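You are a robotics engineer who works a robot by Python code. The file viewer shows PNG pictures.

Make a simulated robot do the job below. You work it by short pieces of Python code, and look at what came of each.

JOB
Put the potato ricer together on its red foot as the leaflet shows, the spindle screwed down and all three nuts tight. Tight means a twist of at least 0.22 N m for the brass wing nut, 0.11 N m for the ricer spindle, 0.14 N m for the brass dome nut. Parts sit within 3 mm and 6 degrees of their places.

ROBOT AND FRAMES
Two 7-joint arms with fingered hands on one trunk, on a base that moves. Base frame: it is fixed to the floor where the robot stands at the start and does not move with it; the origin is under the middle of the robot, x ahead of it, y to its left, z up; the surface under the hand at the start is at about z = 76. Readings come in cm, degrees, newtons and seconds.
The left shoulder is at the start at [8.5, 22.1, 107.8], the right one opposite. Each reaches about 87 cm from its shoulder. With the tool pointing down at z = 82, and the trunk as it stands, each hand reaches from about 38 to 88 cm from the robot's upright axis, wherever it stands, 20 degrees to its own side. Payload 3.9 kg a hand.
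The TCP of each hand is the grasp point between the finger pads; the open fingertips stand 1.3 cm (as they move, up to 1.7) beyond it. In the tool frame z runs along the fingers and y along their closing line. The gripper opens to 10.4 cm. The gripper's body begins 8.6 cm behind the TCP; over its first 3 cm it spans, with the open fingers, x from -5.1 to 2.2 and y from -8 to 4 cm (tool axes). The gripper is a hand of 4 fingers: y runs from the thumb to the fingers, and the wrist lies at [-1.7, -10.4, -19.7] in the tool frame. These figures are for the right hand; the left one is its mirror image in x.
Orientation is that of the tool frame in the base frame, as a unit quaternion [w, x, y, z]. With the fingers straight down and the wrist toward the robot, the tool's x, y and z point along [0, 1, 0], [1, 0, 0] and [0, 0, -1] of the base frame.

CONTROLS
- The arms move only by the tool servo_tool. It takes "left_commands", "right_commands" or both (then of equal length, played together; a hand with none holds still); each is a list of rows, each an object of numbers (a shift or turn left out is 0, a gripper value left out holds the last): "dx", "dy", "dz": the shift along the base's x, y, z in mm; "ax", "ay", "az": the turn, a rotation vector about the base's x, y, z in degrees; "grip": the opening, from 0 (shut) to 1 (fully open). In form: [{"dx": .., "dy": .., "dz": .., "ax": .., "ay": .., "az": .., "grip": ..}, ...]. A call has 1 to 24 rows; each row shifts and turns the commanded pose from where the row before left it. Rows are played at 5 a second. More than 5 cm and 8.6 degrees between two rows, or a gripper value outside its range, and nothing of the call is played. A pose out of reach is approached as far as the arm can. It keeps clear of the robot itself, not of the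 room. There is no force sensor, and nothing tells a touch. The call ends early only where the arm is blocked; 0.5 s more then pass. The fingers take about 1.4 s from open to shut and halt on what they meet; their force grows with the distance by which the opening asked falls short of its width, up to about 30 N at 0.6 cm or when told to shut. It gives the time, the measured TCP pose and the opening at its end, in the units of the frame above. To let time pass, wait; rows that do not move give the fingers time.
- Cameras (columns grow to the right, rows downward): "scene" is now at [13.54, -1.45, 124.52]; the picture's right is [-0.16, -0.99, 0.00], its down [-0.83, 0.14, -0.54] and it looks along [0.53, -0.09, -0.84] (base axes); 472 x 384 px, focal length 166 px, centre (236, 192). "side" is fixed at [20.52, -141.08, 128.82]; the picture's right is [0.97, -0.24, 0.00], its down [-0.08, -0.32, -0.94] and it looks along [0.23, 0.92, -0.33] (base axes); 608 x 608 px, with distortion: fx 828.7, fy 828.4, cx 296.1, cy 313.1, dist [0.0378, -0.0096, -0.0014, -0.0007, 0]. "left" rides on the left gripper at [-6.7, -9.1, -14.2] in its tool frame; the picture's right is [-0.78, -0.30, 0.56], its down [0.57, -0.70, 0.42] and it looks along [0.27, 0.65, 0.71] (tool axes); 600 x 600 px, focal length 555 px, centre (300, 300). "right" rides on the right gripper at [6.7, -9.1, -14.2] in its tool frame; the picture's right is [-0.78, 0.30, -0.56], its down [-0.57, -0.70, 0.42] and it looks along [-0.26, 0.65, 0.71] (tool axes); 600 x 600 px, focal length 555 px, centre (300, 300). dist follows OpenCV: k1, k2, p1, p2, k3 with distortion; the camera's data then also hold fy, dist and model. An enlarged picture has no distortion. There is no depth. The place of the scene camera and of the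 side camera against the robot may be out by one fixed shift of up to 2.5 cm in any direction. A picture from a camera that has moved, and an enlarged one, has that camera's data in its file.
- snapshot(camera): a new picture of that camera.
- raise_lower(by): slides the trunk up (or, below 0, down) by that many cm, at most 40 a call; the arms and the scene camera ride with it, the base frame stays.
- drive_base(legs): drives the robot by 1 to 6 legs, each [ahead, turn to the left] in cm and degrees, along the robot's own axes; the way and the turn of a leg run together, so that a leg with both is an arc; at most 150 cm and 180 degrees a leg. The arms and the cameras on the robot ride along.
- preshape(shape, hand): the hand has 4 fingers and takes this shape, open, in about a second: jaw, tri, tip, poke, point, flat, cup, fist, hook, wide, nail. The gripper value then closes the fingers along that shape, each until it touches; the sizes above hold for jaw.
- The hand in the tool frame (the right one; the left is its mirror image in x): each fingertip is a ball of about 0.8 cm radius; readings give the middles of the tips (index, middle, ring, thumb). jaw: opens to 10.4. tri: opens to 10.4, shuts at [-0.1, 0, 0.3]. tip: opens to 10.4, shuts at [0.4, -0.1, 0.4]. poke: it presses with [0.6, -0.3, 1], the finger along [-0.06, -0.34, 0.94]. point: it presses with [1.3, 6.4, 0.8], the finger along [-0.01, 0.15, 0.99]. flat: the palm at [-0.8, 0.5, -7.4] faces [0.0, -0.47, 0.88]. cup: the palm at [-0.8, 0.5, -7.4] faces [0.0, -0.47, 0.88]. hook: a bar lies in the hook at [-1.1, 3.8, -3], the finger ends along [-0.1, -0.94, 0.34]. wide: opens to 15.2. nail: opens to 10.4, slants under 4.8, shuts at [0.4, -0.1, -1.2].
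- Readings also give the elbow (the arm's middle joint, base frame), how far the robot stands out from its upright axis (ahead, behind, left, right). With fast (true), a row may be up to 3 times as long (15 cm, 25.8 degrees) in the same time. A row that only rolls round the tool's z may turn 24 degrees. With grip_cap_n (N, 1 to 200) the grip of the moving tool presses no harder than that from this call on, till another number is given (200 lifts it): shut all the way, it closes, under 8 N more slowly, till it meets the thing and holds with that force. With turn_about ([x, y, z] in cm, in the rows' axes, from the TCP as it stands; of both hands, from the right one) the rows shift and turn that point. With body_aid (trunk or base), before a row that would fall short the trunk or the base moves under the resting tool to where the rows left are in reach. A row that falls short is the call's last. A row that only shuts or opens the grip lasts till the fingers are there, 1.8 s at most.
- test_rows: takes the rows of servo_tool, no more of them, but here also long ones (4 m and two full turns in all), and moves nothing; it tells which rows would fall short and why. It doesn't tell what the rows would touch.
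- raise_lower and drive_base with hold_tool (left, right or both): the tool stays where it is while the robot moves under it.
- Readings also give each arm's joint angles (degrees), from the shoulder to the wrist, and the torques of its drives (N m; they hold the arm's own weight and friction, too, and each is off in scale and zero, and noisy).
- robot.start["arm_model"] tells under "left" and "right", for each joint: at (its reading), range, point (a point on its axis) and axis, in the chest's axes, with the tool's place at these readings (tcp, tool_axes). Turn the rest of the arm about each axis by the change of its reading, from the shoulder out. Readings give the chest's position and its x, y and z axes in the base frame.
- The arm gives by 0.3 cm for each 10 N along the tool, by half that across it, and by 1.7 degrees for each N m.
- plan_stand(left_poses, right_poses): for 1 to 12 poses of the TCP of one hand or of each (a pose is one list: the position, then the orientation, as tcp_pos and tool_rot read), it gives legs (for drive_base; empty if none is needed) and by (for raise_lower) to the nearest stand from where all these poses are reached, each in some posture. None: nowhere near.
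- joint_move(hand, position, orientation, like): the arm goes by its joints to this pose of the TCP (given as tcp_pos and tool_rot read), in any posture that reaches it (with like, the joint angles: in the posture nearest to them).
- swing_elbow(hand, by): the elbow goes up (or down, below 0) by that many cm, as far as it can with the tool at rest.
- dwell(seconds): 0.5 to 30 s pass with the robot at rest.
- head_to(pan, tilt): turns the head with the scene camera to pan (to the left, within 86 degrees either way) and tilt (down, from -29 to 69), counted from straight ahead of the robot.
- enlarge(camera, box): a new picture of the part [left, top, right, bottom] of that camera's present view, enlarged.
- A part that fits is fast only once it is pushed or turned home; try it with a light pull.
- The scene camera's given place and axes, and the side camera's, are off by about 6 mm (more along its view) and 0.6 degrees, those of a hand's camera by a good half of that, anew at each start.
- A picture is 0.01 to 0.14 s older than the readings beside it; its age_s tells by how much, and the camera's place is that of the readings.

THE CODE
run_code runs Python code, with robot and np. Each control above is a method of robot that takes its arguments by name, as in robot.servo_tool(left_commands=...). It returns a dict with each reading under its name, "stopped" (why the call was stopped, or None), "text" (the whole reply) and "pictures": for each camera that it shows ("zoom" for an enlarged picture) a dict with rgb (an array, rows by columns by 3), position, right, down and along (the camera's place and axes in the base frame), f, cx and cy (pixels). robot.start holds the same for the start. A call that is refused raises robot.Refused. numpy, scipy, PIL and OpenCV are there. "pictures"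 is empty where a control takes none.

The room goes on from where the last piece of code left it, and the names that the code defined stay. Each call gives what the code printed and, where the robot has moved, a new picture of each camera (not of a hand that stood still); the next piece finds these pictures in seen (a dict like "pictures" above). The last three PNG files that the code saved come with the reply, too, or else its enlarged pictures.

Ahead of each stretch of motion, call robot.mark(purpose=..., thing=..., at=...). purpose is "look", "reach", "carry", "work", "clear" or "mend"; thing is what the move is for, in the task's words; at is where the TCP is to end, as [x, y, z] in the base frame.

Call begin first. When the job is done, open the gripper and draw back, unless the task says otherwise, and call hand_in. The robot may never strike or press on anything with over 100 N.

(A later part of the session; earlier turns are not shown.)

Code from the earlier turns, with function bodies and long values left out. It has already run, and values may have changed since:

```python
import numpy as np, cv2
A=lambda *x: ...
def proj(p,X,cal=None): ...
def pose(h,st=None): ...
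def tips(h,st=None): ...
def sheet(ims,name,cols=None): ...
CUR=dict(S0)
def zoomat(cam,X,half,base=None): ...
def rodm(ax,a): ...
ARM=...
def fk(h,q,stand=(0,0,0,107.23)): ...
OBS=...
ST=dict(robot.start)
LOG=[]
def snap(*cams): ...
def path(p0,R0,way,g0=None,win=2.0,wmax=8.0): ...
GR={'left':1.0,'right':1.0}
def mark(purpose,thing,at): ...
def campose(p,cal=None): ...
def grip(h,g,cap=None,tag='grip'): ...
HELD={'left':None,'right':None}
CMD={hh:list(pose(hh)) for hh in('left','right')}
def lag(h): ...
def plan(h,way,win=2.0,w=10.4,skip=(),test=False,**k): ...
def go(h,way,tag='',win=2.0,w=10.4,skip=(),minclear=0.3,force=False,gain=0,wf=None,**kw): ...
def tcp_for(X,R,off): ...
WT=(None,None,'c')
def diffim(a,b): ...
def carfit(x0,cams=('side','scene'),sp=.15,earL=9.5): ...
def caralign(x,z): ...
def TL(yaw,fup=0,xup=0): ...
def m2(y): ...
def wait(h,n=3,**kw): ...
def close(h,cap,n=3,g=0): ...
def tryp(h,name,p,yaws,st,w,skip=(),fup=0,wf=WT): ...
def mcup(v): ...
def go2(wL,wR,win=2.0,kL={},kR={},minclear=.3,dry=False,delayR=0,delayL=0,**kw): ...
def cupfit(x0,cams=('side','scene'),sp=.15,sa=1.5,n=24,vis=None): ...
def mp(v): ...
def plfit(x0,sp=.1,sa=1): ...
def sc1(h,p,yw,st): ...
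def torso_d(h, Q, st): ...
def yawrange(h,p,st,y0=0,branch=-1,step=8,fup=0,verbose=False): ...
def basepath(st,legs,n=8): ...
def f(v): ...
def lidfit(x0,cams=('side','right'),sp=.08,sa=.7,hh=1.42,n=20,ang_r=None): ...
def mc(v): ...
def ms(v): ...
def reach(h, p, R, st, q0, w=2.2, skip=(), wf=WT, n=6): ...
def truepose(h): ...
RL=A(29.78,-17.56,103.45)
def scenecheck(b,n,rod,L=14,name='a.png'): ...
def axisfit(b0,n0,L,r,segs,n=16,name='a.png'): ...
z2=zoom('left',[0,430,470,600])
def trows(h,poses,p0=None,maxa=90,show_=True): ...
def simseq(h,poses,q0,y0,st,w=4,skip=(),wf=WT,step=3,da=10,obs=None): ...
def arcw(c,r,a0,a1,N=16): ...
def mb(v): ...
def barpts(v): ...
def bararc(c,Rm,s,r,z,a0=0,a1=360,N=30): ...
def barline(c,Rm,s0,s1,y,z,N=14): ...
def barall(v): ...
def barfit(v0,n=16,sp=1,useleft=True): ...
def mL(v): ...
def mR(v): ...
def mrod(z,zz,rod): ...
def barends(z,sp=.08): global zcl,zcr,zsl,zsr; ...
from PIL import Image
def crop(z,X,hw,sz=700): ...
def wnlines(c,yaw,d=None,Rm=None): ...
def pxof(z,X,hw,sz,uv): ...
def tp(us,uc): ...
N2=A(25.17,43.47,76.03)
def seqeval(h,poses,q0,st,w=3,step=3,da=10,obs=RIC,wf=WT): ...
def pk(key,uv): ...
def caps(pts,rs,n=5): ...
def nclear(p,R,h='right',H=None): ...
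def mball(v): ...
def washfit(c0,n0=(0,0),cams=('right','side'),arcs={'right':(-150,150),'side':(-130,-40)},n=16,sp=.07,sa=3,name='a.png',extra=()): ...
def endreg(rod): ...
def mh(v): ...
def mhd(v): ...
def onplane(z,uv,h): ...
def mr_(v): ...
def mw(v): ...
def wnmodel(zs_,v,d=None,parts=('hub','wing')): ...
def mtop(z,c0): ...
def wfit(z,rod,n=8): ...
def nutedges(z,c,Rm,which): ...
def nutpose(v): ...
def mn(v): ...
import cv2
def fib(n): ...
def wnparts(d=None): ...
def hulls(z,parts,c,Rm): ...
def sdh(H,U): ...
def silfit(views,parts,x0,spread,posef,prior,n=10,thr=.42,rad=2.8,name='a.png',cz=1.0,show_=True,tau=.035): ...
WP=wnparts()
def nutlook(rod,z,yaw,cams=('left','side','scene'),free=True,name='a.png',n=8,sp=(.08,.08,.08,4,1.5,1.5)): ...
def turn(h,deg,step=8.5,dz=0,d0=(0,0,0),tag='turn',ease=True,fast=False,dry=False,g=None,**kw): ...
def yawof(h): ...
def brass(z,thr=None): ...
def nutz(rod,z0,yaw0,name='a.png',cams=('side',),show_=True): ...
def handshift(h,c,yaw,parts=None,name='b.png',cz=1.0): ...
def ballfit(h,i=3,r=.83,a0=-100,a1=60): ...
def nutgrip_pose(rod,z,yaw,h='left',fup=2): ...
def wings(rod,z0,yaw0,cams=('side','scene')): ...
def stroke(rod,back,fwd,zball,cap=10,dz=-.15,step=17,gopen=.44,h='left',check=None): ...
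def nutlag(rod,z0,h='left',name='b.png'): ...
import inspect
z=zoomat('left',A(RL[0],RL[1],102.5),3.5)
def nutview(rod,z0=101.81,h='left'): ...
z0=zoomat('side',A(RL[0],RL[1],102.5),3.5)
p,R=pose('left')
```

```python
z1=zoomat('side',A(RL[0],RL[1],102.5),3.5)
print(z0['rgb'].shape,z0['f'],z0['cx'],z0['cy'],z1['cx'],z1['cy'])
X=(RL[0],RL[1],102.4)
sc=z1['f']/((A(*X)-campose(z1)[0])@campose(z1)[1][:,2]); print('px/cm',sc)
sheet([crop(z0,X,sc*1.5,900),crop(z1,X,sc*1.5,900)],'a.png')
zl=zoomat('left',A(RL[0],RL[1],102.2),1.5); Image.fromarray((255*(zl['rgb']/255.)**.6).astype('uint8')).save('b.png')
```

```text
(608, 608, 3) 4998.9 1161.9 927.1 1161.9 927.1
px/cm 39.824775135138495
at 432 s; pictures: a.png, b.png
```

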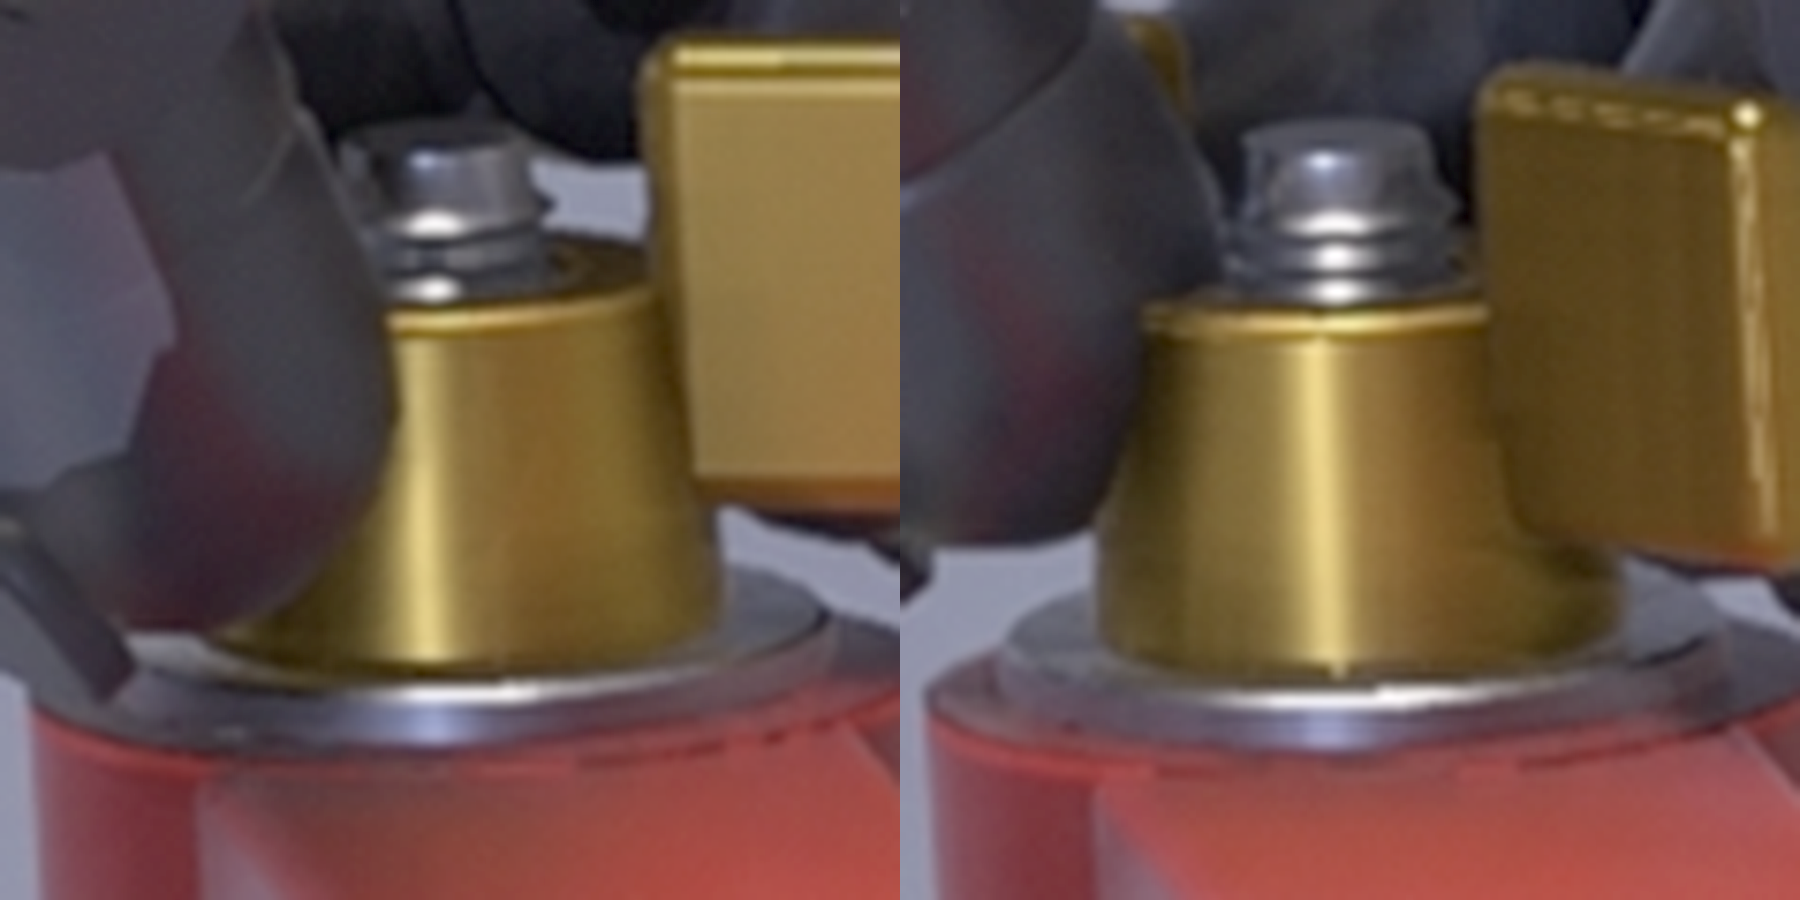

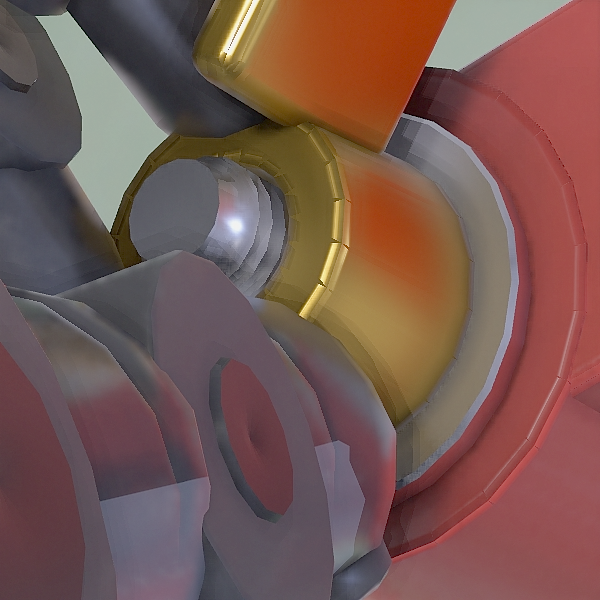

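```python
turn('left',-25,step=5,dz=0.0)
x=nutview(RL)
p,R=pose('left'); print('lag tool',(lag('left')[0]@R).round(2))
```

```text
[turn] lag [ 0.15  0.59 -0.19] [ 0.5  -0.29  0.76] w 0.09
  sil [ 29.85 -17.55 101.81 -62.61   0.    -0.  ] ['80', '80', '80', '80', '80']
hand yaw 342.0 wings 297.4 lag 45.4 [[-0.85, 0.89, 0.42], [1.13, -0.49, -0.05], [-0.15, -1.06, 0.26]] [12.04, 0.35, 7.6, -2.37, -0.27, -2.63, 0.26]
lag tool [ 0.61 -0.04  0.2 ]
at 434 s; pictures: scene, left, side, b.png, a.png
```

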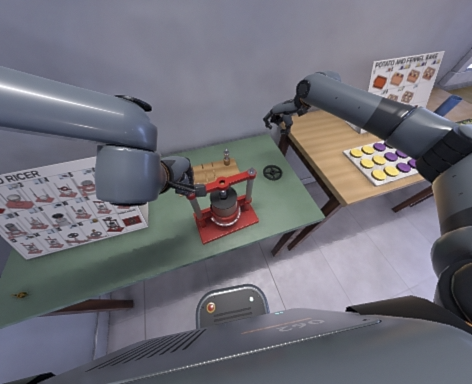

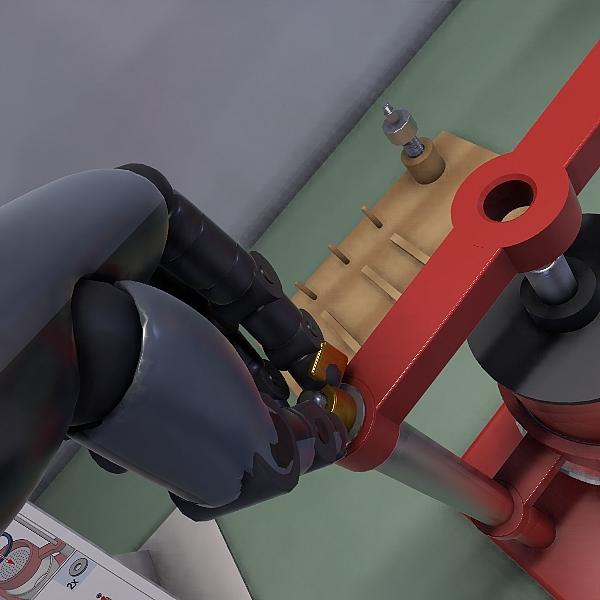

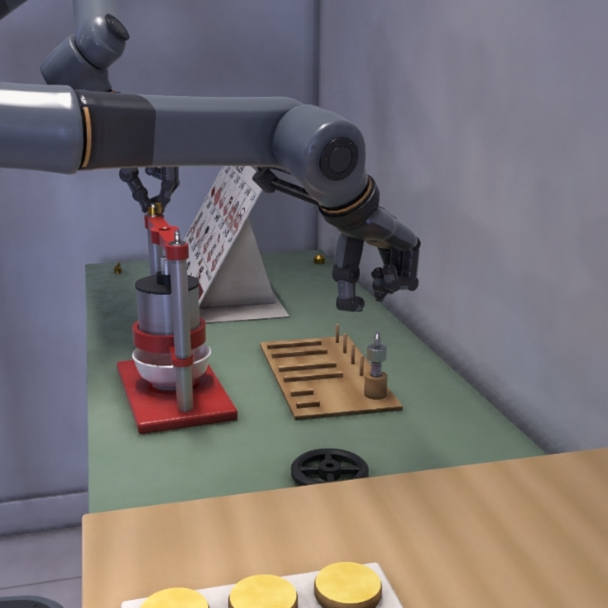

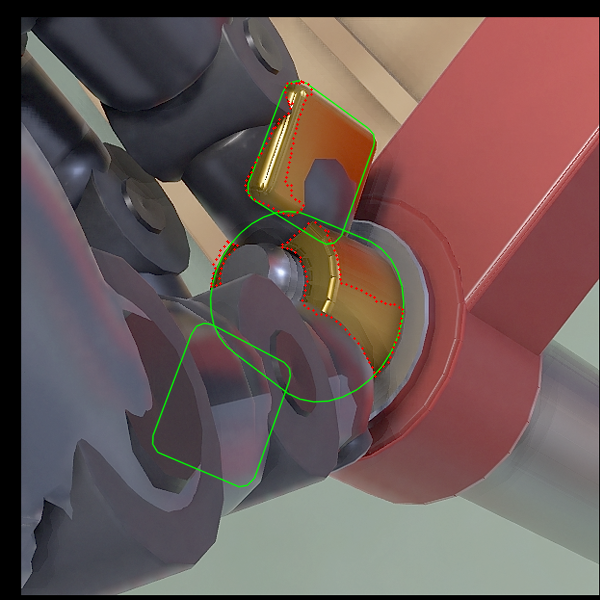

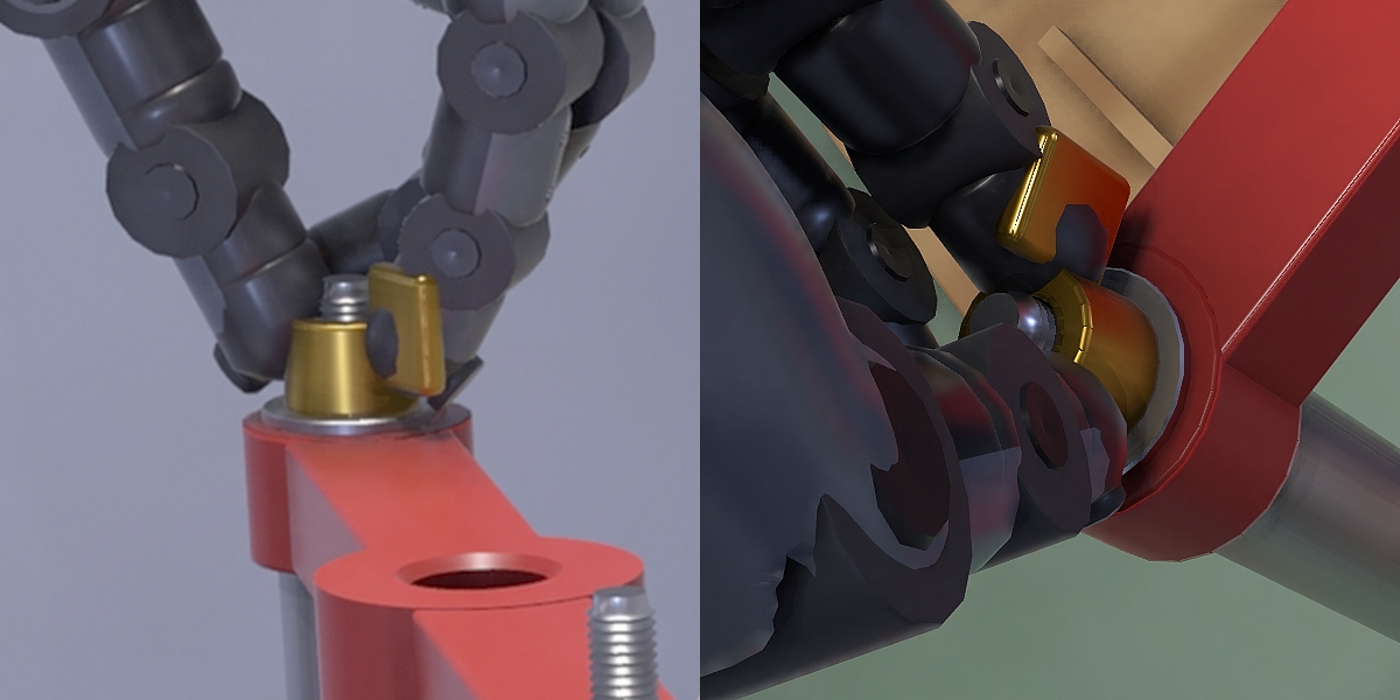

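```python
def linkR(h,q):
    m=ARM[h]; R=np.eye(3); Rs=[]; ax=[]
    for i in range(7):
        ax.append(R@m['ax'][i]); R=R@rodm(m['ax'][i],np.radians(q[i]-m['at'][i])); Rs.append(R)
    return Rs,ax
def greg(h,q,j):
    Rs,ax=linkR(h,q); g=A(0,0,-1.)
    return np.r_[np.concatenate([[ax[j]@np.cross(Rs[i][:,k],g) for k in range(3)] for i in range(j,7)]),1]
def gfit(h,upto=None,verbose=True):
    Q=[];T=[];S=[];tags=[];prev=None
    for tag,r in LOG[:upto]:
        if h+'_joint angles' not in r: continue
        q=A(*r[h+'_joint angles'])
        if prev is not None and np.abs(q-prev).max()>.5:
            Q.append(q);T.append(r[h+'_joint torques']);S.append(np.tanh((q-prev)/.7));tags.append(tag)
        prev=q
    Q,T,S=map(np.array,(Q,T,S)); W=[]; Rs=[]
    for j in range(7):
        X=np.array([np.r_[greg(h,q,j),s[j]] for q,s in zip(Q,S)]); w=np.ones(len(X))
        for it in range(10):
            b=np.linalg.solve((X*w[:,None]).T@X+1e-3*np.eye(X.shape[1]),(X*w[:,None]).T@T[:,j]); r=T[:,j]-X@b; s=1.48*np.median(np.abs(r)); w=1/(1+(r/(2*s))**2)
        W.append(b); Rs.append(r)
        if verbose: print('J%d n %d sigma %.3f fric %.2f'%(j+1,len(X),s,b[-1]))
    return W,np.array(Rs).T,Q,tags
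W,Rs_,Q_,tags_=gfit('left')
for k in range(-14,0): print(tags_[k],Q_[k].round(0),Rs_[k].round(2))
```

```text
J1 n 100 sigma 0.500 fric 0.02
J2 n 100 sigma 0.428 fric -0.12
J3 n 100 sigma 0.472 fric 0.08
J4 n 100 sigma 0.325 fric -0.09
J5 n 100 sigma 0.109 fric -0.00
J6 n 100 sigma 0.121 fric -0.01
J7 n 100 sigma 0.054 fric -0.01
turn [ 115.   78. -118.  129.  -97.   26. -150.] [-1.26 -0.04 -1.04  0.43  0.11 -0.07 -0.05]
back [ 131.   70. -145.  127.  -52.    8.  159.] [ 0.4   0.13 -0.39 -0.35  0.08  0.05  0.  ]
turn [ 120.   76. -124.  128.  -93.   22. -154.] [-0.8  -0.42 -0.07  1.22  0.42 -0.72  0.04]
back [ 130.   72. -143.  127.  -56.    9.  162.] [-0.39 -0.05  0.03 -0.65  0.06  0.13 -0.07]
turn [ 118.   77. -122.  128.  -92.   23. -156.] [ 0.13  0.3   0.3   0.54  0.3  -0.81  0.05]
back [ 132.   70. -146.  128.  -49.    7.  156.] [ 0.51 -0.07 -0.27 -0.01  0.08 -0.04  0.01]
turn [ 120.   76. -124.  128.  -93.   22. -154.] [-0.19 -0.46  0.65  1.2   0.62 -1.09  0.11]
back [ 130.   70. -144.  127.  -56.    8.  163.] [ 0.01  0.04 -0.53 -0.01 -0.04 -0.03  0.05]
turn [ 100.   40. -104.   85.  -51.  100.   28.] [-0.25  0.08 -0.28 -0.71 -0.7   0.35  0.11]
turn [ 110.   35. -107.   95.  -70.  101.   -7.] [ 0.23  0.26  0.45 -1.58 -1.21 -0.75  0.07]
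turn [ 117.   44. -106.  119.  -98.   86.  -43.] [ 0.15  0.6   0.42 -2.13 -1.67 -1.62 -0.07]
turn [ 118.   49. -106.  125. -105.   80.  -52.] [ 0.79  0.22  1.09 -2.33 -2.02 -1.8  -0.1 ]
turn [ 119.   54. -107.  129. -110.   74.  -62.] [-0.08 -0.68  1.39 -1.   -0.91 -1.86  0.  ]
turn [ 119.   64. -111.  134. -118.   57.  -84.] [-0.25 -1.35  1.97  0.54 -0.18 -2.66  0.08]
at 434 s; pictures: none, as the robot has not moved
```

```python
SIG=A(.55,.5,.5,.35,.12,.13,.055)
def wrench(h,r,X,W,prM=(.15,.15,2),prF=40):
    q=A(*r[h+'_joint angles']); res=A(*r[h+'_joint torques'])-np.array([np.r_[greg(h,q,j),0]@W[j] for j in range(7)])
    cp=A(*r['chest position']); hd=r['robot x, y, heading'][2]
    p,R,P,AXs=fk(h,q,(cp[0],cp[1],hd,cp[2]))
    pm=A(*r[h+'_tcp_pos']); Xw=A(*X)+(p-pm)
    J=np.array([np.r_[np.cross(AXs[j],(Xw-P[j])/100),AXs[j]] for j in range(7)])   # drive torque = -J w (w on the hand)
    M=-J/SIG[:,None]; pr=np.r_[[prF]*3,prM]
    H=M.T@M+np.diag(1/pr**2); w=np.linalg.solve(H,M.T@(res/SIG)); sd=np.sqrt(np.diag(np.linalg.inv(H)))
    return w,sd,np.linalg.norm(M@w-res/SIG)
print(ST['chest position'],ST['robot x, y, heading'],fk('left',ST['left_joint angles'],(*ST['chest position'][:2],ST['robot x, y, heading'][2],ST['chest position'][2]))[0],ST['left_tcp_pos'])
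L=[(t,r) for t,r in LOG if t in('turn','back')][-16:]
for t,r in L:
    w,sd,e=wrench('left',r,(RL[0],RL[1],102.8),W); print(t,r['time'],'F',w[:3].round(1),'M',w[3:].round(2),'sd Mz %.2f'%sd[5],'res %.1f'%e)
```

```text
[-12.78, -16.97, 124.28] [-12.82, -17.46, -8.4] [ 30.004 -17.057 103.006] [29.95, -17.13, 103.01]
turn 367.3 F [1.9 0.4 1.5] M [-0.11  0.05 -0.02] sd Mz 0.10 res 1.3
turn 375.8 F [0.2 0.8 2.7] M [ 0.07 -0.07  0.1 ] sd Mz 0.12 res 2.0
back 381.7 F [-0.  -1.5 -1.4] M [-0.   -0.01 -0.04] sd Mz 0.13 res 1.0
turn 389.1 F [1.2 3.9 2. ] M [ 0.08 -0.05  0.13] sd Mz 0.12 res 2.1
back 395.3 F [-0.8 -0.9 -0.1] M [-0.03 -0.07  0.06] sd Mz 0.13 res 1.5
turn 402.2 F [ 0.2  3.1 -0.1] M [ 0.1  -0.02  0.09] sd Mz 0.12 res 2.0
back 408.3 F [ 0.2 -0.5 -0.9] M [ 0.    0.01 -0.02] sd Mz 0.13 res 1.2
turn 415.2 F [1.4 5.1 0.6] M [ 0.08 -0.06  0.12] sd Mz 0.12 res 2.1
back 421.3 F [ 0.  -0.3  0.5] M [ 0.03  0.04 -0.09] sd Mz 0.13 res 1.1
turn 426.5 F [-1.7 -2.   0.2] M [-0.11  0.06  0.07] sd Mz 0.09 res 1.9
turn 428.2 F [-5.3  2.   1.8] M [-0.02  0.03  0.1 ] sd Mz 0.10 res 1.0
turn 430.3 F [-7.1  5.6  5.2] M [ 0.06 -0.11  0.42] sd Mz 0.10 res 2.0
turn 431.3 F [-7.7  7.3  5.2] M [ 0.07 -0.05  0.62] sd Mz 0.10 res 1.9
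turn 432.3 F [-3.4  7.7  5. ] M [ 0.04 -0.06  0.35] sd Mz 0.10 res 1.4
turn 433.7 F [-0.3 11.   5.1] M [ 0.09 -0.09  0.45] sd Mz 0.10 res 2.5
at 434 s; pictures: none, as the robot has not moved
```

```python
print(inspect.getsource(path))
z=zoomat('side',N2+A(0,0,1),3); z2=zoomat('scene',N2+A(0,0,1),3)
x=silfit([(z,A(0,0,0)),(z2,A(0,0,0))],WP,[*N2,73.9,0,0],A(.08,.08,.005,6,.01,.01),nutpose,[.5,.5,.005,30,.01,.01],name='a.png',n=6)
print([ (t,r['time'],r['left_tcp_pos']) for t,r in LOG if 300<r['time']<345])
```

```text
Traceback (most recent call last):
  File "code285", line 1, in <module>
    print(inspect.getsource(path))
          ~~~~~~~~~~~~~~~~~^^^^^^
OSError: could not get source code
at 434 s; pictures: none, as the robot has not moved
```

```python
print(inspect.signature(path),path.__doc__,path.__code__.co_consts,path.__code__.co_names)
z=zoomat('side',N2+A(0,0,1),3); z2=zoomat('scene',N2+A(0,0,1),3)
x=silfit([(z,A(0,0,0)),(z2,A(0,0,0))],WP,[*N2,73.9,0,0],A(.08,.08,.005,6,.01,.01),nutpose,[.5,.5,.005,30,.01,.01],name='a.png',n=6)
for t,r in LOG:
    if 300<r['time']<360: print(t,r['time'],r['left_tcp_pos'],r['left_width'],r['left_joint angles'])
```

```text
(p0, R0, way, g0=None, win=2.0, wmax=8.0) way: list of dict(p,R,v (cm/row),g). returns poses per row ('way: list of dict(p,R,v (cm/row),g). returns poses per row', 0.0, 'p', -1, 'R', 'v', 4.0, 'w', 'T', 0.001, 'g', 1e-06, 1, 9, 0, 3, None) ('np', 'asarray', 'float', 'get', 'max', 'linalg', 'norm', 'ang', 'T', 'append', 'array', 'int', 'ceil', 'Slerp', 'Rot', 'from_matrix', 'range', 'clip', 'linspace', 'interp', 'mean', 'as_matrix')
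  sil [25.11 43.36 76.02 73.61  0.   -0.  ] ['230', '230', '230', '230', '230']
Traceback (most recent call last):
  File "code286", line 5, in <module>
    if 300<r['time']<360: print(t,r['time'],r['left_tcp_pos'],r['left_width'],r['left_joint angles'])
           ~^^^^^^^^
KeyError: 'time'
at 434 s; pictures: a.png
```

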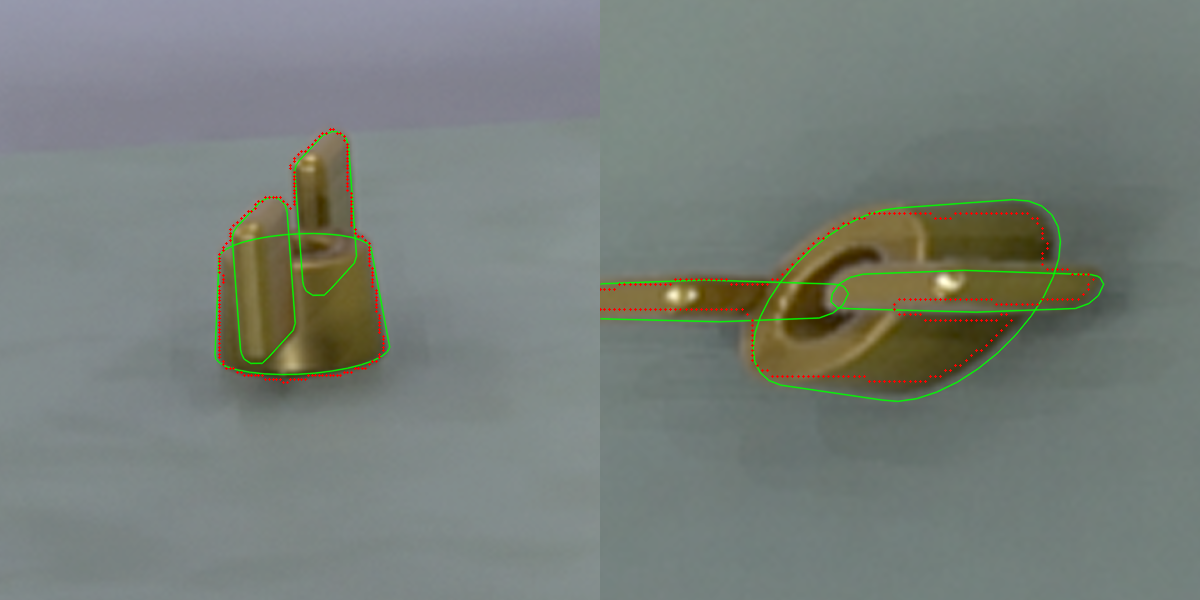

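```python
for t,r in LOG:
    if 'time' in r and 315<r['time']<362: print(t,r['time'],r['left_tcp_pos'],r['left_width'],r['left_joint angles'])
print(HELD['left'] is None, GR)
HELD['left']=None
OBS['nutL']=('c',RL[0],RL[1],101.8,103.8,2.0)
Rg=TL(164,2,0); pg=tcp_for(N2+A(0,0,1.07),Rg,(.15,-.05,.35)); print(pg)
p0=CMD['left'][0].copy()
wayN=[dict(p=p0+A(0,0,3.2),R=TL(-18,2,0),v=1.6,g=.44),dict(p=A(27,-8,108),R=TL(15,2,0),v=3.5),dict(p=A(24,15,102),R=TL(80,2,0),v=4.2),dict(p=A(24.6,38,90),R=TL(145,2,0),v=4.2,g=.27),dict(p=pg+A(0,0,3.5),R=Rg,v=2.6)]
rows,o=plan('left',wayN,w=4.6,test=False,wf=WT)
print(o[1].round(1)[1::2]); print(o[0].round()[::3])
```

```text
nails down 315.9 [24.16, 36.62, 91.94] 3.79 [96.6, 114.8, -125.0, 91.1, -89.7, 97.9, -25.8]
close 317.8 [24.16, 36.61, 91.94] 3.79 [96.6, 114.8, -125.0, 91.1, -89.7, 97.9, -25.9]
lift washer 318.8 [24.18, 36.6, 91.94] 3.79 [96.6, 114.8, -125.0, 91.1, -89.7, 98.0, -25.9]
trunk 320.0 [24.27, 36.71, 97.85] 3.79 [96.1, 114.6, -125.0, 91.0, -89.5, 97.5, -25.9]
washer to rod 323.4 [24.24, 36.7, 97.9] 3.79 [96.1, 114.6, -125.0, 90.9, -89.5, 97.5, -25.9]
washer start 324.3 [24.24, 36.69, 97.9] 3.79 [96.1, 114.6, -125.0, 90.9, -89.5, 97.5, -25.9]
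washer on 325.3 [24.24, 36.69, 97.9] 3.79 [96.1, 114.6, -125.0, 91.0, -89.5, 97.5, -25.9]
washer down 326.3 [24.24, 36.7, 97.9] 3.79 [96.1, 114.6, -125.0, 91.0, -89.5, 97.5, -25.9]
open 327.8 [24.24, 36.7, 97.9] 3.79 [96.1, 114.6, -125.0, 90.9, -89.5, 97.5, -25.9]
up 329.0 [24.23, 36.71, 97.89] 3.79 [98.2, 114.7, -126.9, 90.9, -89.8, 97.8, -25.9]
drive 330.4 [36.83, 34.69, 98.0] 3.79 [98.2, 114.8, -126.8, 91.0, -89.9, 97.8, -25.9]
over w1 333.7 [37.12, 34.62, 97.93] 3.79 [98.2, 114.8, -126.8, 91.0, -89.9, 97.8, -25.9]
down w1 335.5 [37.11, 34.62, 97.93] 3.79 [98.2, 114.8, -126.8, 91.0, -89.8, 97.8, -25.9]
nails down 336.3 [37.12, 34.62, 97.93] 3.79 [98.2, 114.8, -126.8, 91.0, -89.8, 97.8, -25.9]
close 338.4 [37.1, 34.61, 97.94] 3.79 [98.2, 114.8, -126.8, 91.0, -89.8, 97.8, -25.9]
lift washer 340.0 [37.11, 34.61, 97.94] 3.79 [98.2, 114.8, -126.8, 90.9, -89.8, 97.8, -25.9]
washer up 343.2 [37.11, 34.62, 97.93] 3.79 [98.1, 114.6, -127.0, 90.9, -89.7, 97.5, -25.8]
drive 344.6 [24.05, 36.69, 97.82] 3.79 [98.1, 114.6, -127.0, 90.9, -89.7, 97.4, -25.8]
washer over 345.8 [23.87, 36.73, 97.89] 3.79 [98.1, 114.6, -127.0, 90.9, -89.7, 97.5, -25.8]
washer start 346.5 [23.83, 36.73, 97.91] 3.79 [98.1, 114.6, -127.0, 90.9, -89.7, 97.5, -25.8]
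washer on 347.5 [23.83, 36.73, 97.91] 3.79 [98.1, 114.6, -127.0, 90.9, -89.7, 97.5, -25.8]
washer down 348.4 [23.82, 36.71, 97.92] 3.79 [98.1, 114.6, -127.0, 90.9, -89.7, 97.5, -25.8]
open 349.9 [23.82, 36.73, 97.91] 3.79 [98.1, 114.6, -127.0, 90.9, -89.7, 97.5, -25.8]
both 353.5 [23.99, 36.72, 80.05] 2.73 [64.0, 87.7, -122.2, 73.0, -74.4, 71.1, -23.4]
down nut 354.7 [24.11, 37.05, 77.46] 2.73 [60.1, 83.5, -121.6, 68.3, -72.0, 68.7, -24.5]
close 356.8 [24.08, 37.04, 77.49] 0.6 [60.1, 83.5, -121.6, 68.3, -72.0, 68.7, -24.5]
lift nut 358.0 [23.97, 36.96, 80.56] 0.61 [63.9, 88.6, -121.3, 73.4, -75.0, 71.7, -23.6]
True {'left': 0, 'right': 0.33}
[25.175 43.625 77.452]
sim: rows 29 min clear 0.2 nutL at row 0.5 end clear 2.5 support min margin 0 max err 0.86 q end [  69.   81. -142.   55.  -52.   70.  -38.] 
[ 0.2  0.4  1.3  1.8  2.7  4.6  6.9  9.4  9.7 10.3 11.  11.8 12.7 13.7 14.7 14.8 14.8 14.7 14.1 13.4 11.8 10.2  8.7  7.1  5.8  5.4  4.3  3.   2.5]
[[ 120.   65. -111.  134. -117.   56.  -85.]
 [ 125.   71. -111.  137. -110.   61.  -84.]
 [ 133.   78. -118.  144. -106.   74.  -68.]
 [ 152.   72. -146.  144. -100.   71.  -52.]
 [ 141.   96. -146.  144. -110.   91.  -48.]
 [ 134.  120. -146.  139. -122.  104.  -48.]
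 [ 125.  120. -146.  124. -118.   99.  -39.]
 [ 111.  109. -146.  102. -102.   86.  -31.]
 [  92.   95. -146.   79.  -77.   73.  -32.]
 [  71.   82. -142.   58.  -55.   69.  -37.]]
at 434 s; pictures: none, as the robot has not moved
```

```python
for xs in [(33,34,27),(36,37,28),(38,39,29)]:
    wayN=[dict(p=p0+A(0,0,3.2),R=TL(-18,2,0),v=1.6),dict(p=A(xs[0],-9,107),R=TL(15,2,0),v=3.8),dict(p=A(xs[1],14,102),R=TL(80,2,0),v=4.5),dict(p=A(xs[2],37,90),R=TL(145,2,0),v=4.5,g=.27),dict(p=pg+A(0,0,3.5),R=Rg,v=2.8)]
    GRs=GR['left']; GR['left']=.44
    rows,o=plan('left',wayN,w=4.6,test=False,wf=WT); GR['left']=GRs
    print(o[1].round(1)[1::2]); print(o[0].round()[::4])
trows.y0['left']=-18
t=trows('left',[(w['p'],y,2) for w,y in zip(wayN,(-18,15,80,145,164))],maxa=20)
```

```text
sim: rows 29 min clear 0.2 nutL at row 0.5 end clear 2.5 support min margin 7 max err 0.01 q end [  67.   82. -137.   55.  -55.   71.  -37.] 
[ 0.2  0.4  1.3  1.9  2.6  3.8  5.2  7.1  9.2 11.5 11.7  9.9  8.2  7.4  7.   6.7  6.8  7.1  7.3  7.5  7.8  8.   7.9  6.5  5.   4.7  4.   2.8  2.5]
[[ 120.   65. -111.  134. -117.   56.  -85.]
 [ 124.   72. -112.  135. -110.   64.  -81.]
 [ 124.   79. -118.  134. -109.   78.  -65.]
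 [ 121.   89. -126.  129. -109.   88.  -53.]
 [ 115.   97. -132.  118. -107.   91.  -42.]
 [ 105.  101. -137.  102.  -99.   87.  -32.]
 [  88.   93. -140.   77.  -77.   75.  -31.]
 [  67.   82. -137.   55.  -55.   71.  -37.]]
sim: rows 29 min clear 0.2 nutL at row 0.5 end clear 2.5 support min margin 9 max err 0.01 q end [  66.   82. -136.   55.  -56.   71.  -37.] 
[ 0.2  0.4  1.2  1.7  2.4  3.8  5.7  7.6  9.8 11.3 10.6  8.8  7.2  6.3  5.8  5.1  4.8  4.9  5.1  5.7  6.2  6.6  7.2  6.1  4.8  4.6  3.9  2.8  2.5]
[[ 120.   65. -111.  134. -117.   56.  -85.]
 [ 123.   72. -112.  132. -110.   63.  -83.]
 [ 122.   78. -118.  128. -109.   76.  -69.]
 [ 119.   86. -125.  123. -108.   85.  -55.]
 [ 113.   93. -131.  112. -105.   89.  -43.]
 [ 104.   97. -136.   98.  -97.   86.  -33.]
 [  86.   92. -138.   75.  -76.   76.  -32.]
 [  66.   82. -136.   55.  -56.   71.  -37.]]
sim: rows 29 min clear 0.2 nutL at row 0.5 end clear 2.5 support min margin 10 max err 0.01 q end [  66.   82. -135.   55.  -56.   71.  -37.] 
[ 0.2  0.4  1.2  1.7  2.5  4.3  6.4  8.5 10.6  9.6  8.8  8.3  6.6  5.8  5.2  4.5  3.7  3.5  3.6  4.3  4.9  5.5  6.2  5.8  4.5  4.5  3.7  2.7  2.5]
[[ 120.   65. -111.  134. -117.   56.  -85.]
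 [ 123.   72. -113.  131. -110.   62.  -85.]
 [ 121.   76. -118.  124. -109.   75.  -71.]
 [ 118.   83. -125.  118. -107.   84.  -57.]
 [ 112.   90. -130.  108. -103.   88.  -45.]
 [ 102.   95. -135.   95.  -95.   85.  -34.]
 [  85.   91. -137.   73.  -76.   76.  -32.]
 [  66.   82. -135.   55.  -56.   71.  -37.]]
12 [0, 1, 1, 2, 2, 2, 2, 3, 3, 3, 3, 4] every row is in reach
at 434 s; pictures: scene, side
```

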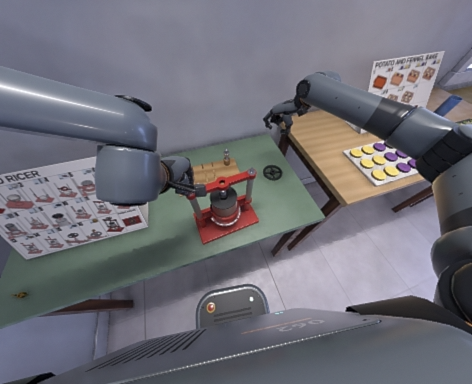

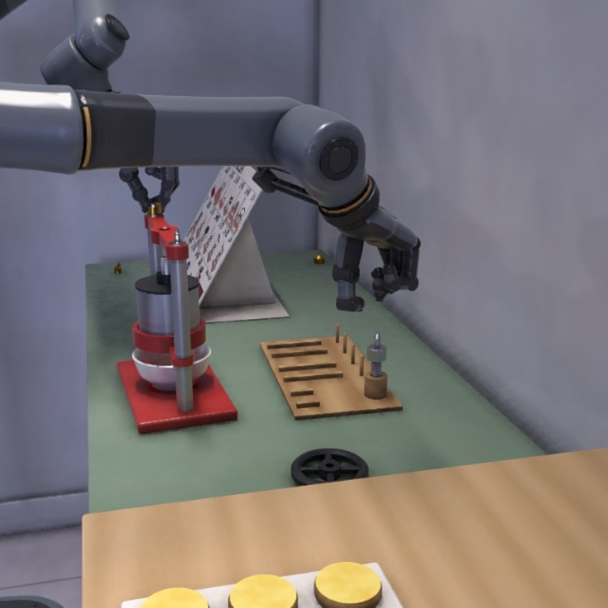

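```python
mark('clear','brass wing nut',p0+A(0,0,3.2))
grip('left',.44)
xs=(34,34,27)
wayN=[dict(p=p0+A(0,0,3.2),R=TL(-18,2,0),v=1.6),dict(p=A(xs[0],-9,107),R=TL(15,2,0),v=3.8),dict(p=A(xs[1],14,102),R=TL(80,2,0),v=4.5),dict(p=A(xs[2],37,90),R=TL(145,2,0),v=4.5,g=.27),dict(p=pg+A(0,0,3.0),R=Rg,v=2.8)]
mark('reach','second brass wing nut',pg)
go('left',wayN,'to nut2',w=4.6,minclear=.1,wf=WT)
snap('left','side','scene')
sh,yw=handshift('left',N2,73.9); print(sh,yw)
x=nutz(RL,101.81,-62,cams=('side','scene'))
```

```text
[grip] lag [ 0.05 -0.14 -0.14] [0.15 0.01 0.18] w 4.78
sim: rows 29 min clear 0.2 nutL at row 0.5 end clear 2.2 support min margin 7 max err 0.01 q end [  65.   80. -137.   54.  -54.   70.  -37.] 
  [to nut2] lag [-0.02 -0.04 -0.28] [-0.16 -0.34  0.06] w 2.81
  sil [24.97 43.29 76.03 73.36 -0.   -0.  ] ['64', '64', '64', '64', '64']
[-0.203 -0.183  0.   ] 73.36451831462105
  sil [ 29.77 -17.56 101.88 -58.89   0.     0.  ] ['1501', '1501', '1501', '1501', '1501']
at 442 s; pictures: scene, left, side, b.png, a.png
```

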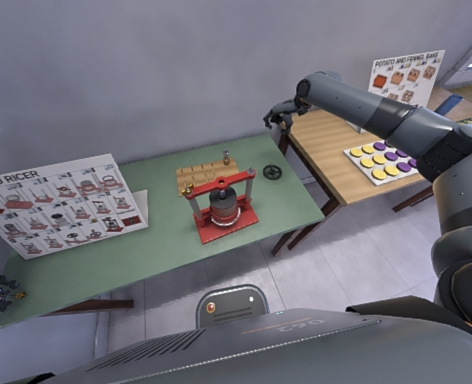

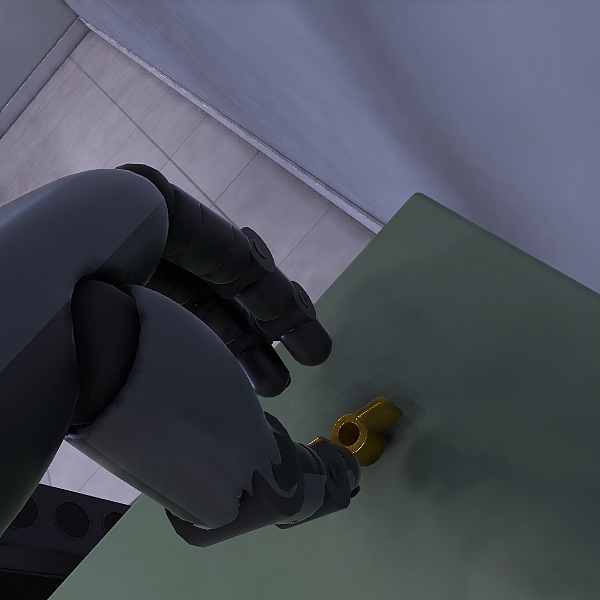

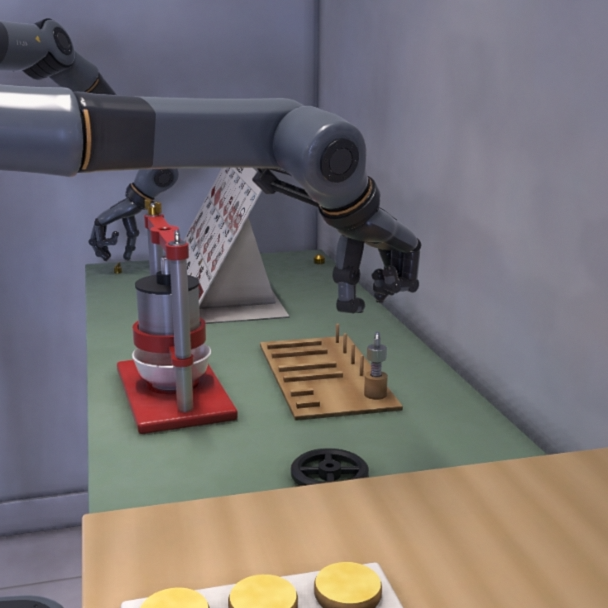

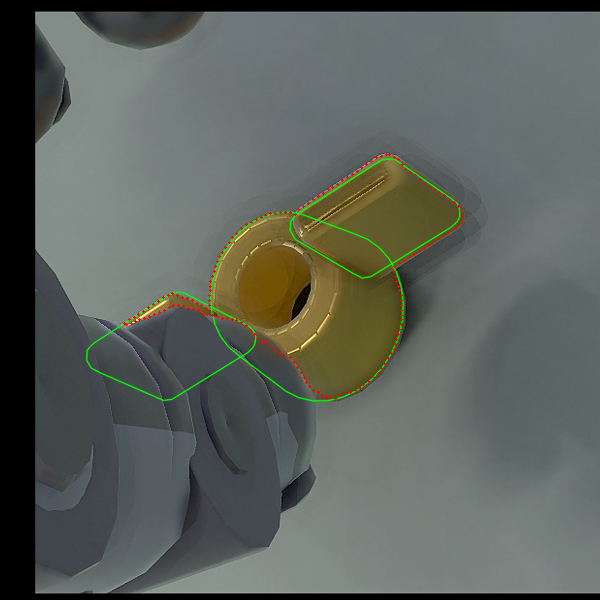

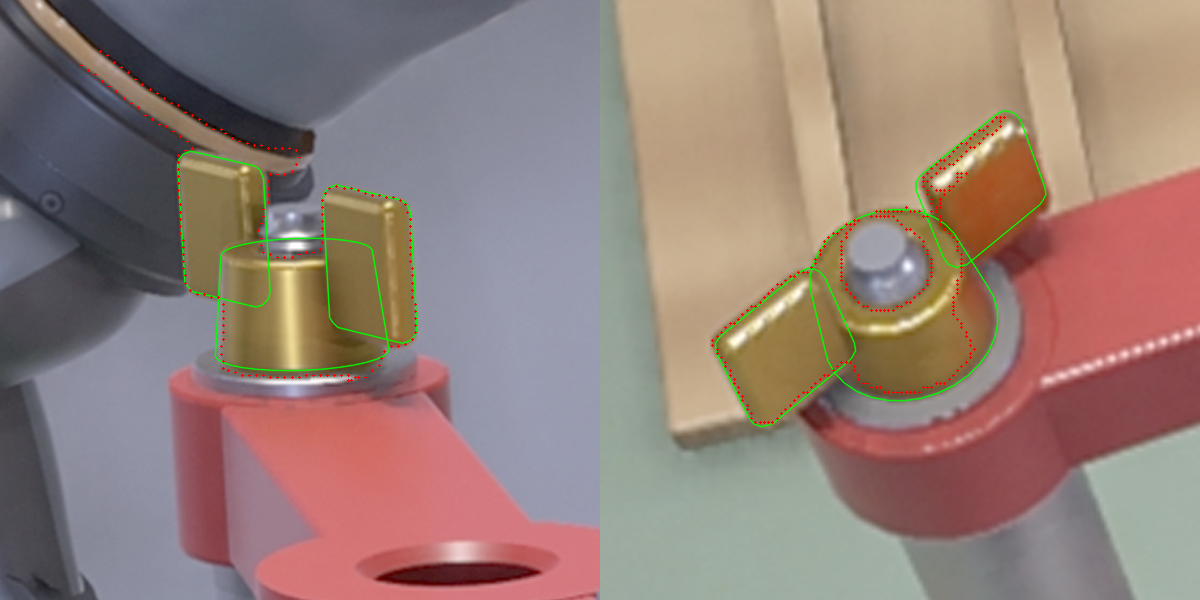

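```python
tp,tR=truepose('left'); print(tp,pose('left')[0],CMD['left'][0])
T=tips('left'); print(T)
def tipview(h,X,half=4,cams=('side','scene'),P=None,extra=None):
    ims=[]
    p,R=pose(h); T=(tips(h)-p)@R; p2,R2=P or CMD[h]; T=p2+T@R2.T
    for k in cams:
        z=zoomat(k,A(*X),half); sc=z['f']/((A(*X)-campose(z)[0])@campose(z)[1][:,2]); uc=proj(z,A(*X)); hw=half*sc; kk=800/(2*hw)
        Mx=np.array([[kk,0,400-kk*uc[0]],[0,kk,400-kk*uc[1]]])
        im=cv2.warpAffine((255*(z['rgb']/255.)**.6).astype(np.uint8),Mx,(800,800),flags=cv2.INTER_CUBIC)
        for t in T[[0,1,3]]:
            u=proj(z,t)*kk+Mx[:,2]; cv2.circle(im,(int(u[0]*8),int(u[1]*8)),int(.8*sc*kk*8),(0,255,0),1,cv2.LINE_AA,3)
        if extra is not None:
            for l in extra(z): cv2.polylines(im,[((np.array([proj(z,q) for q in l])*kk+Mx[:,2])*8).astype(np.int32)],False,(255,255,0),1,cv2.LINE_AA,3)
        ims.append(Image.fromarray(im))
    return ims
sheet(tipview('left',N2+A(0,0,2.8),4),'a.png')
```

```text
[25.16 43.58 80.17] [25.16 43.58 80.17] [25.175 43.625 80.452]
[[23.346 45.096 79.81 ]
 [22.804 43.192 79.882]
 [25.162 40.549 85.602]
 [27.368 42.907 79.724]]
at 442 s; pictures: a.png
```

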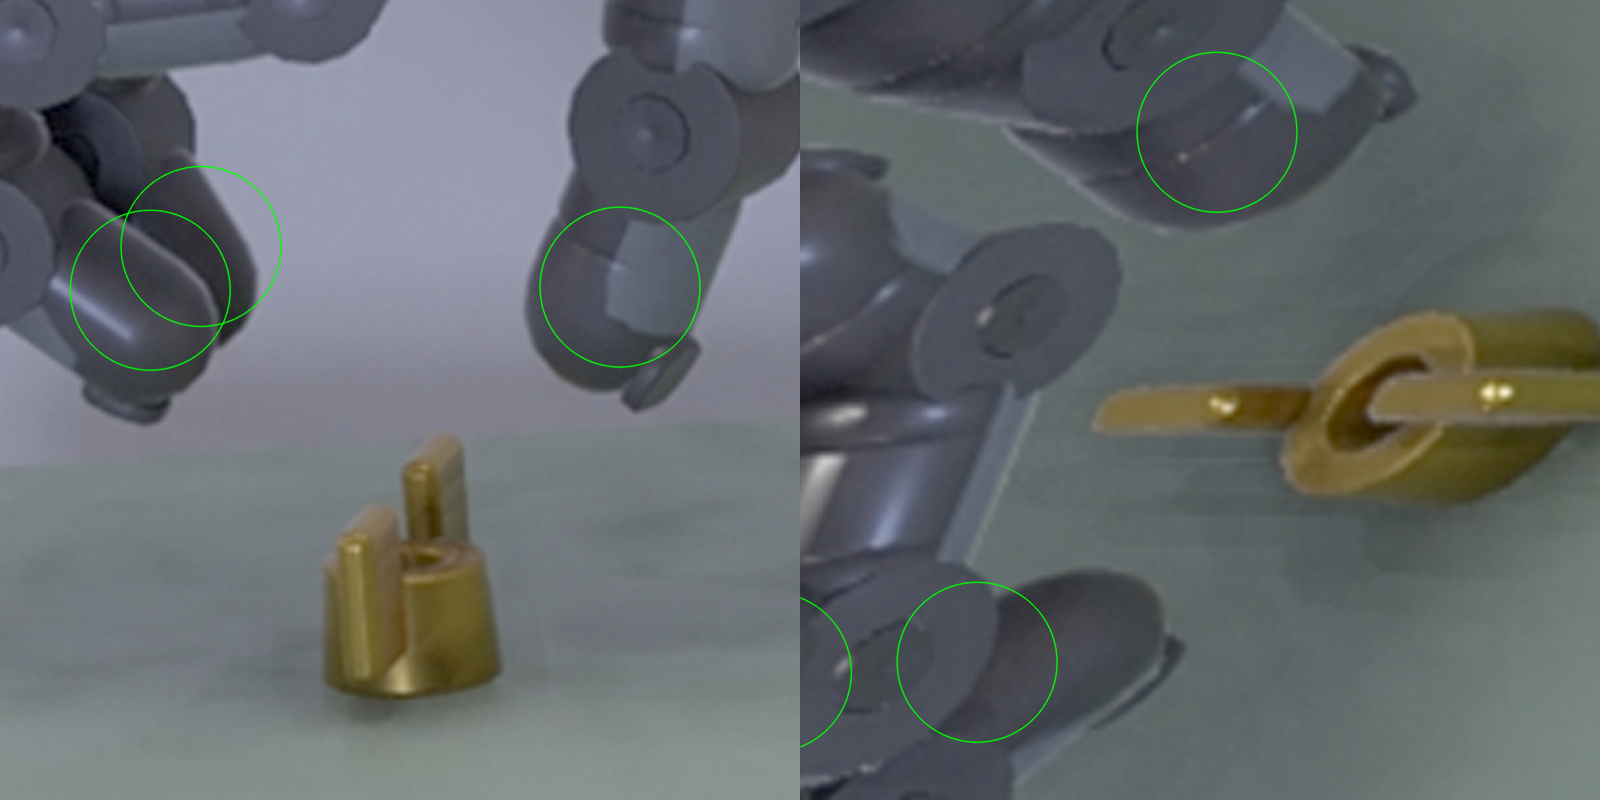

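```python
pg2=A(25.10,43.52,77.70)
mark('reach','second brass wing nut',pg2)
go('left',[dict(p=A(25.11,43.53,79.3),R=Rg,v=1.2),dict(p=pg2,R=Rg,v=.8)],'down nut',w=2.8,force=True,win=1.0)
print(pose('left')[0])
snap('side','left')
ims=tipview('left',N2+A(0,0,1.5),3,cams=('side','left'),P=pose('left')); sheet(ims,'a.png')
```

```text
sim: rows 4 min clear 0.5 table at row 4.0 end clear 0.5 table min margin 21 max err 0.01 q end [  55.   78. -125.   49.  -58.   71.  -37.] 
  [down nut] lag [-0.01 -0.06 -0.12] [-0.16 -0.34  0.06] w 2.81
[25.09 43.46 77.58]
at 443 s; pictures: scene, left, side, a.png
```

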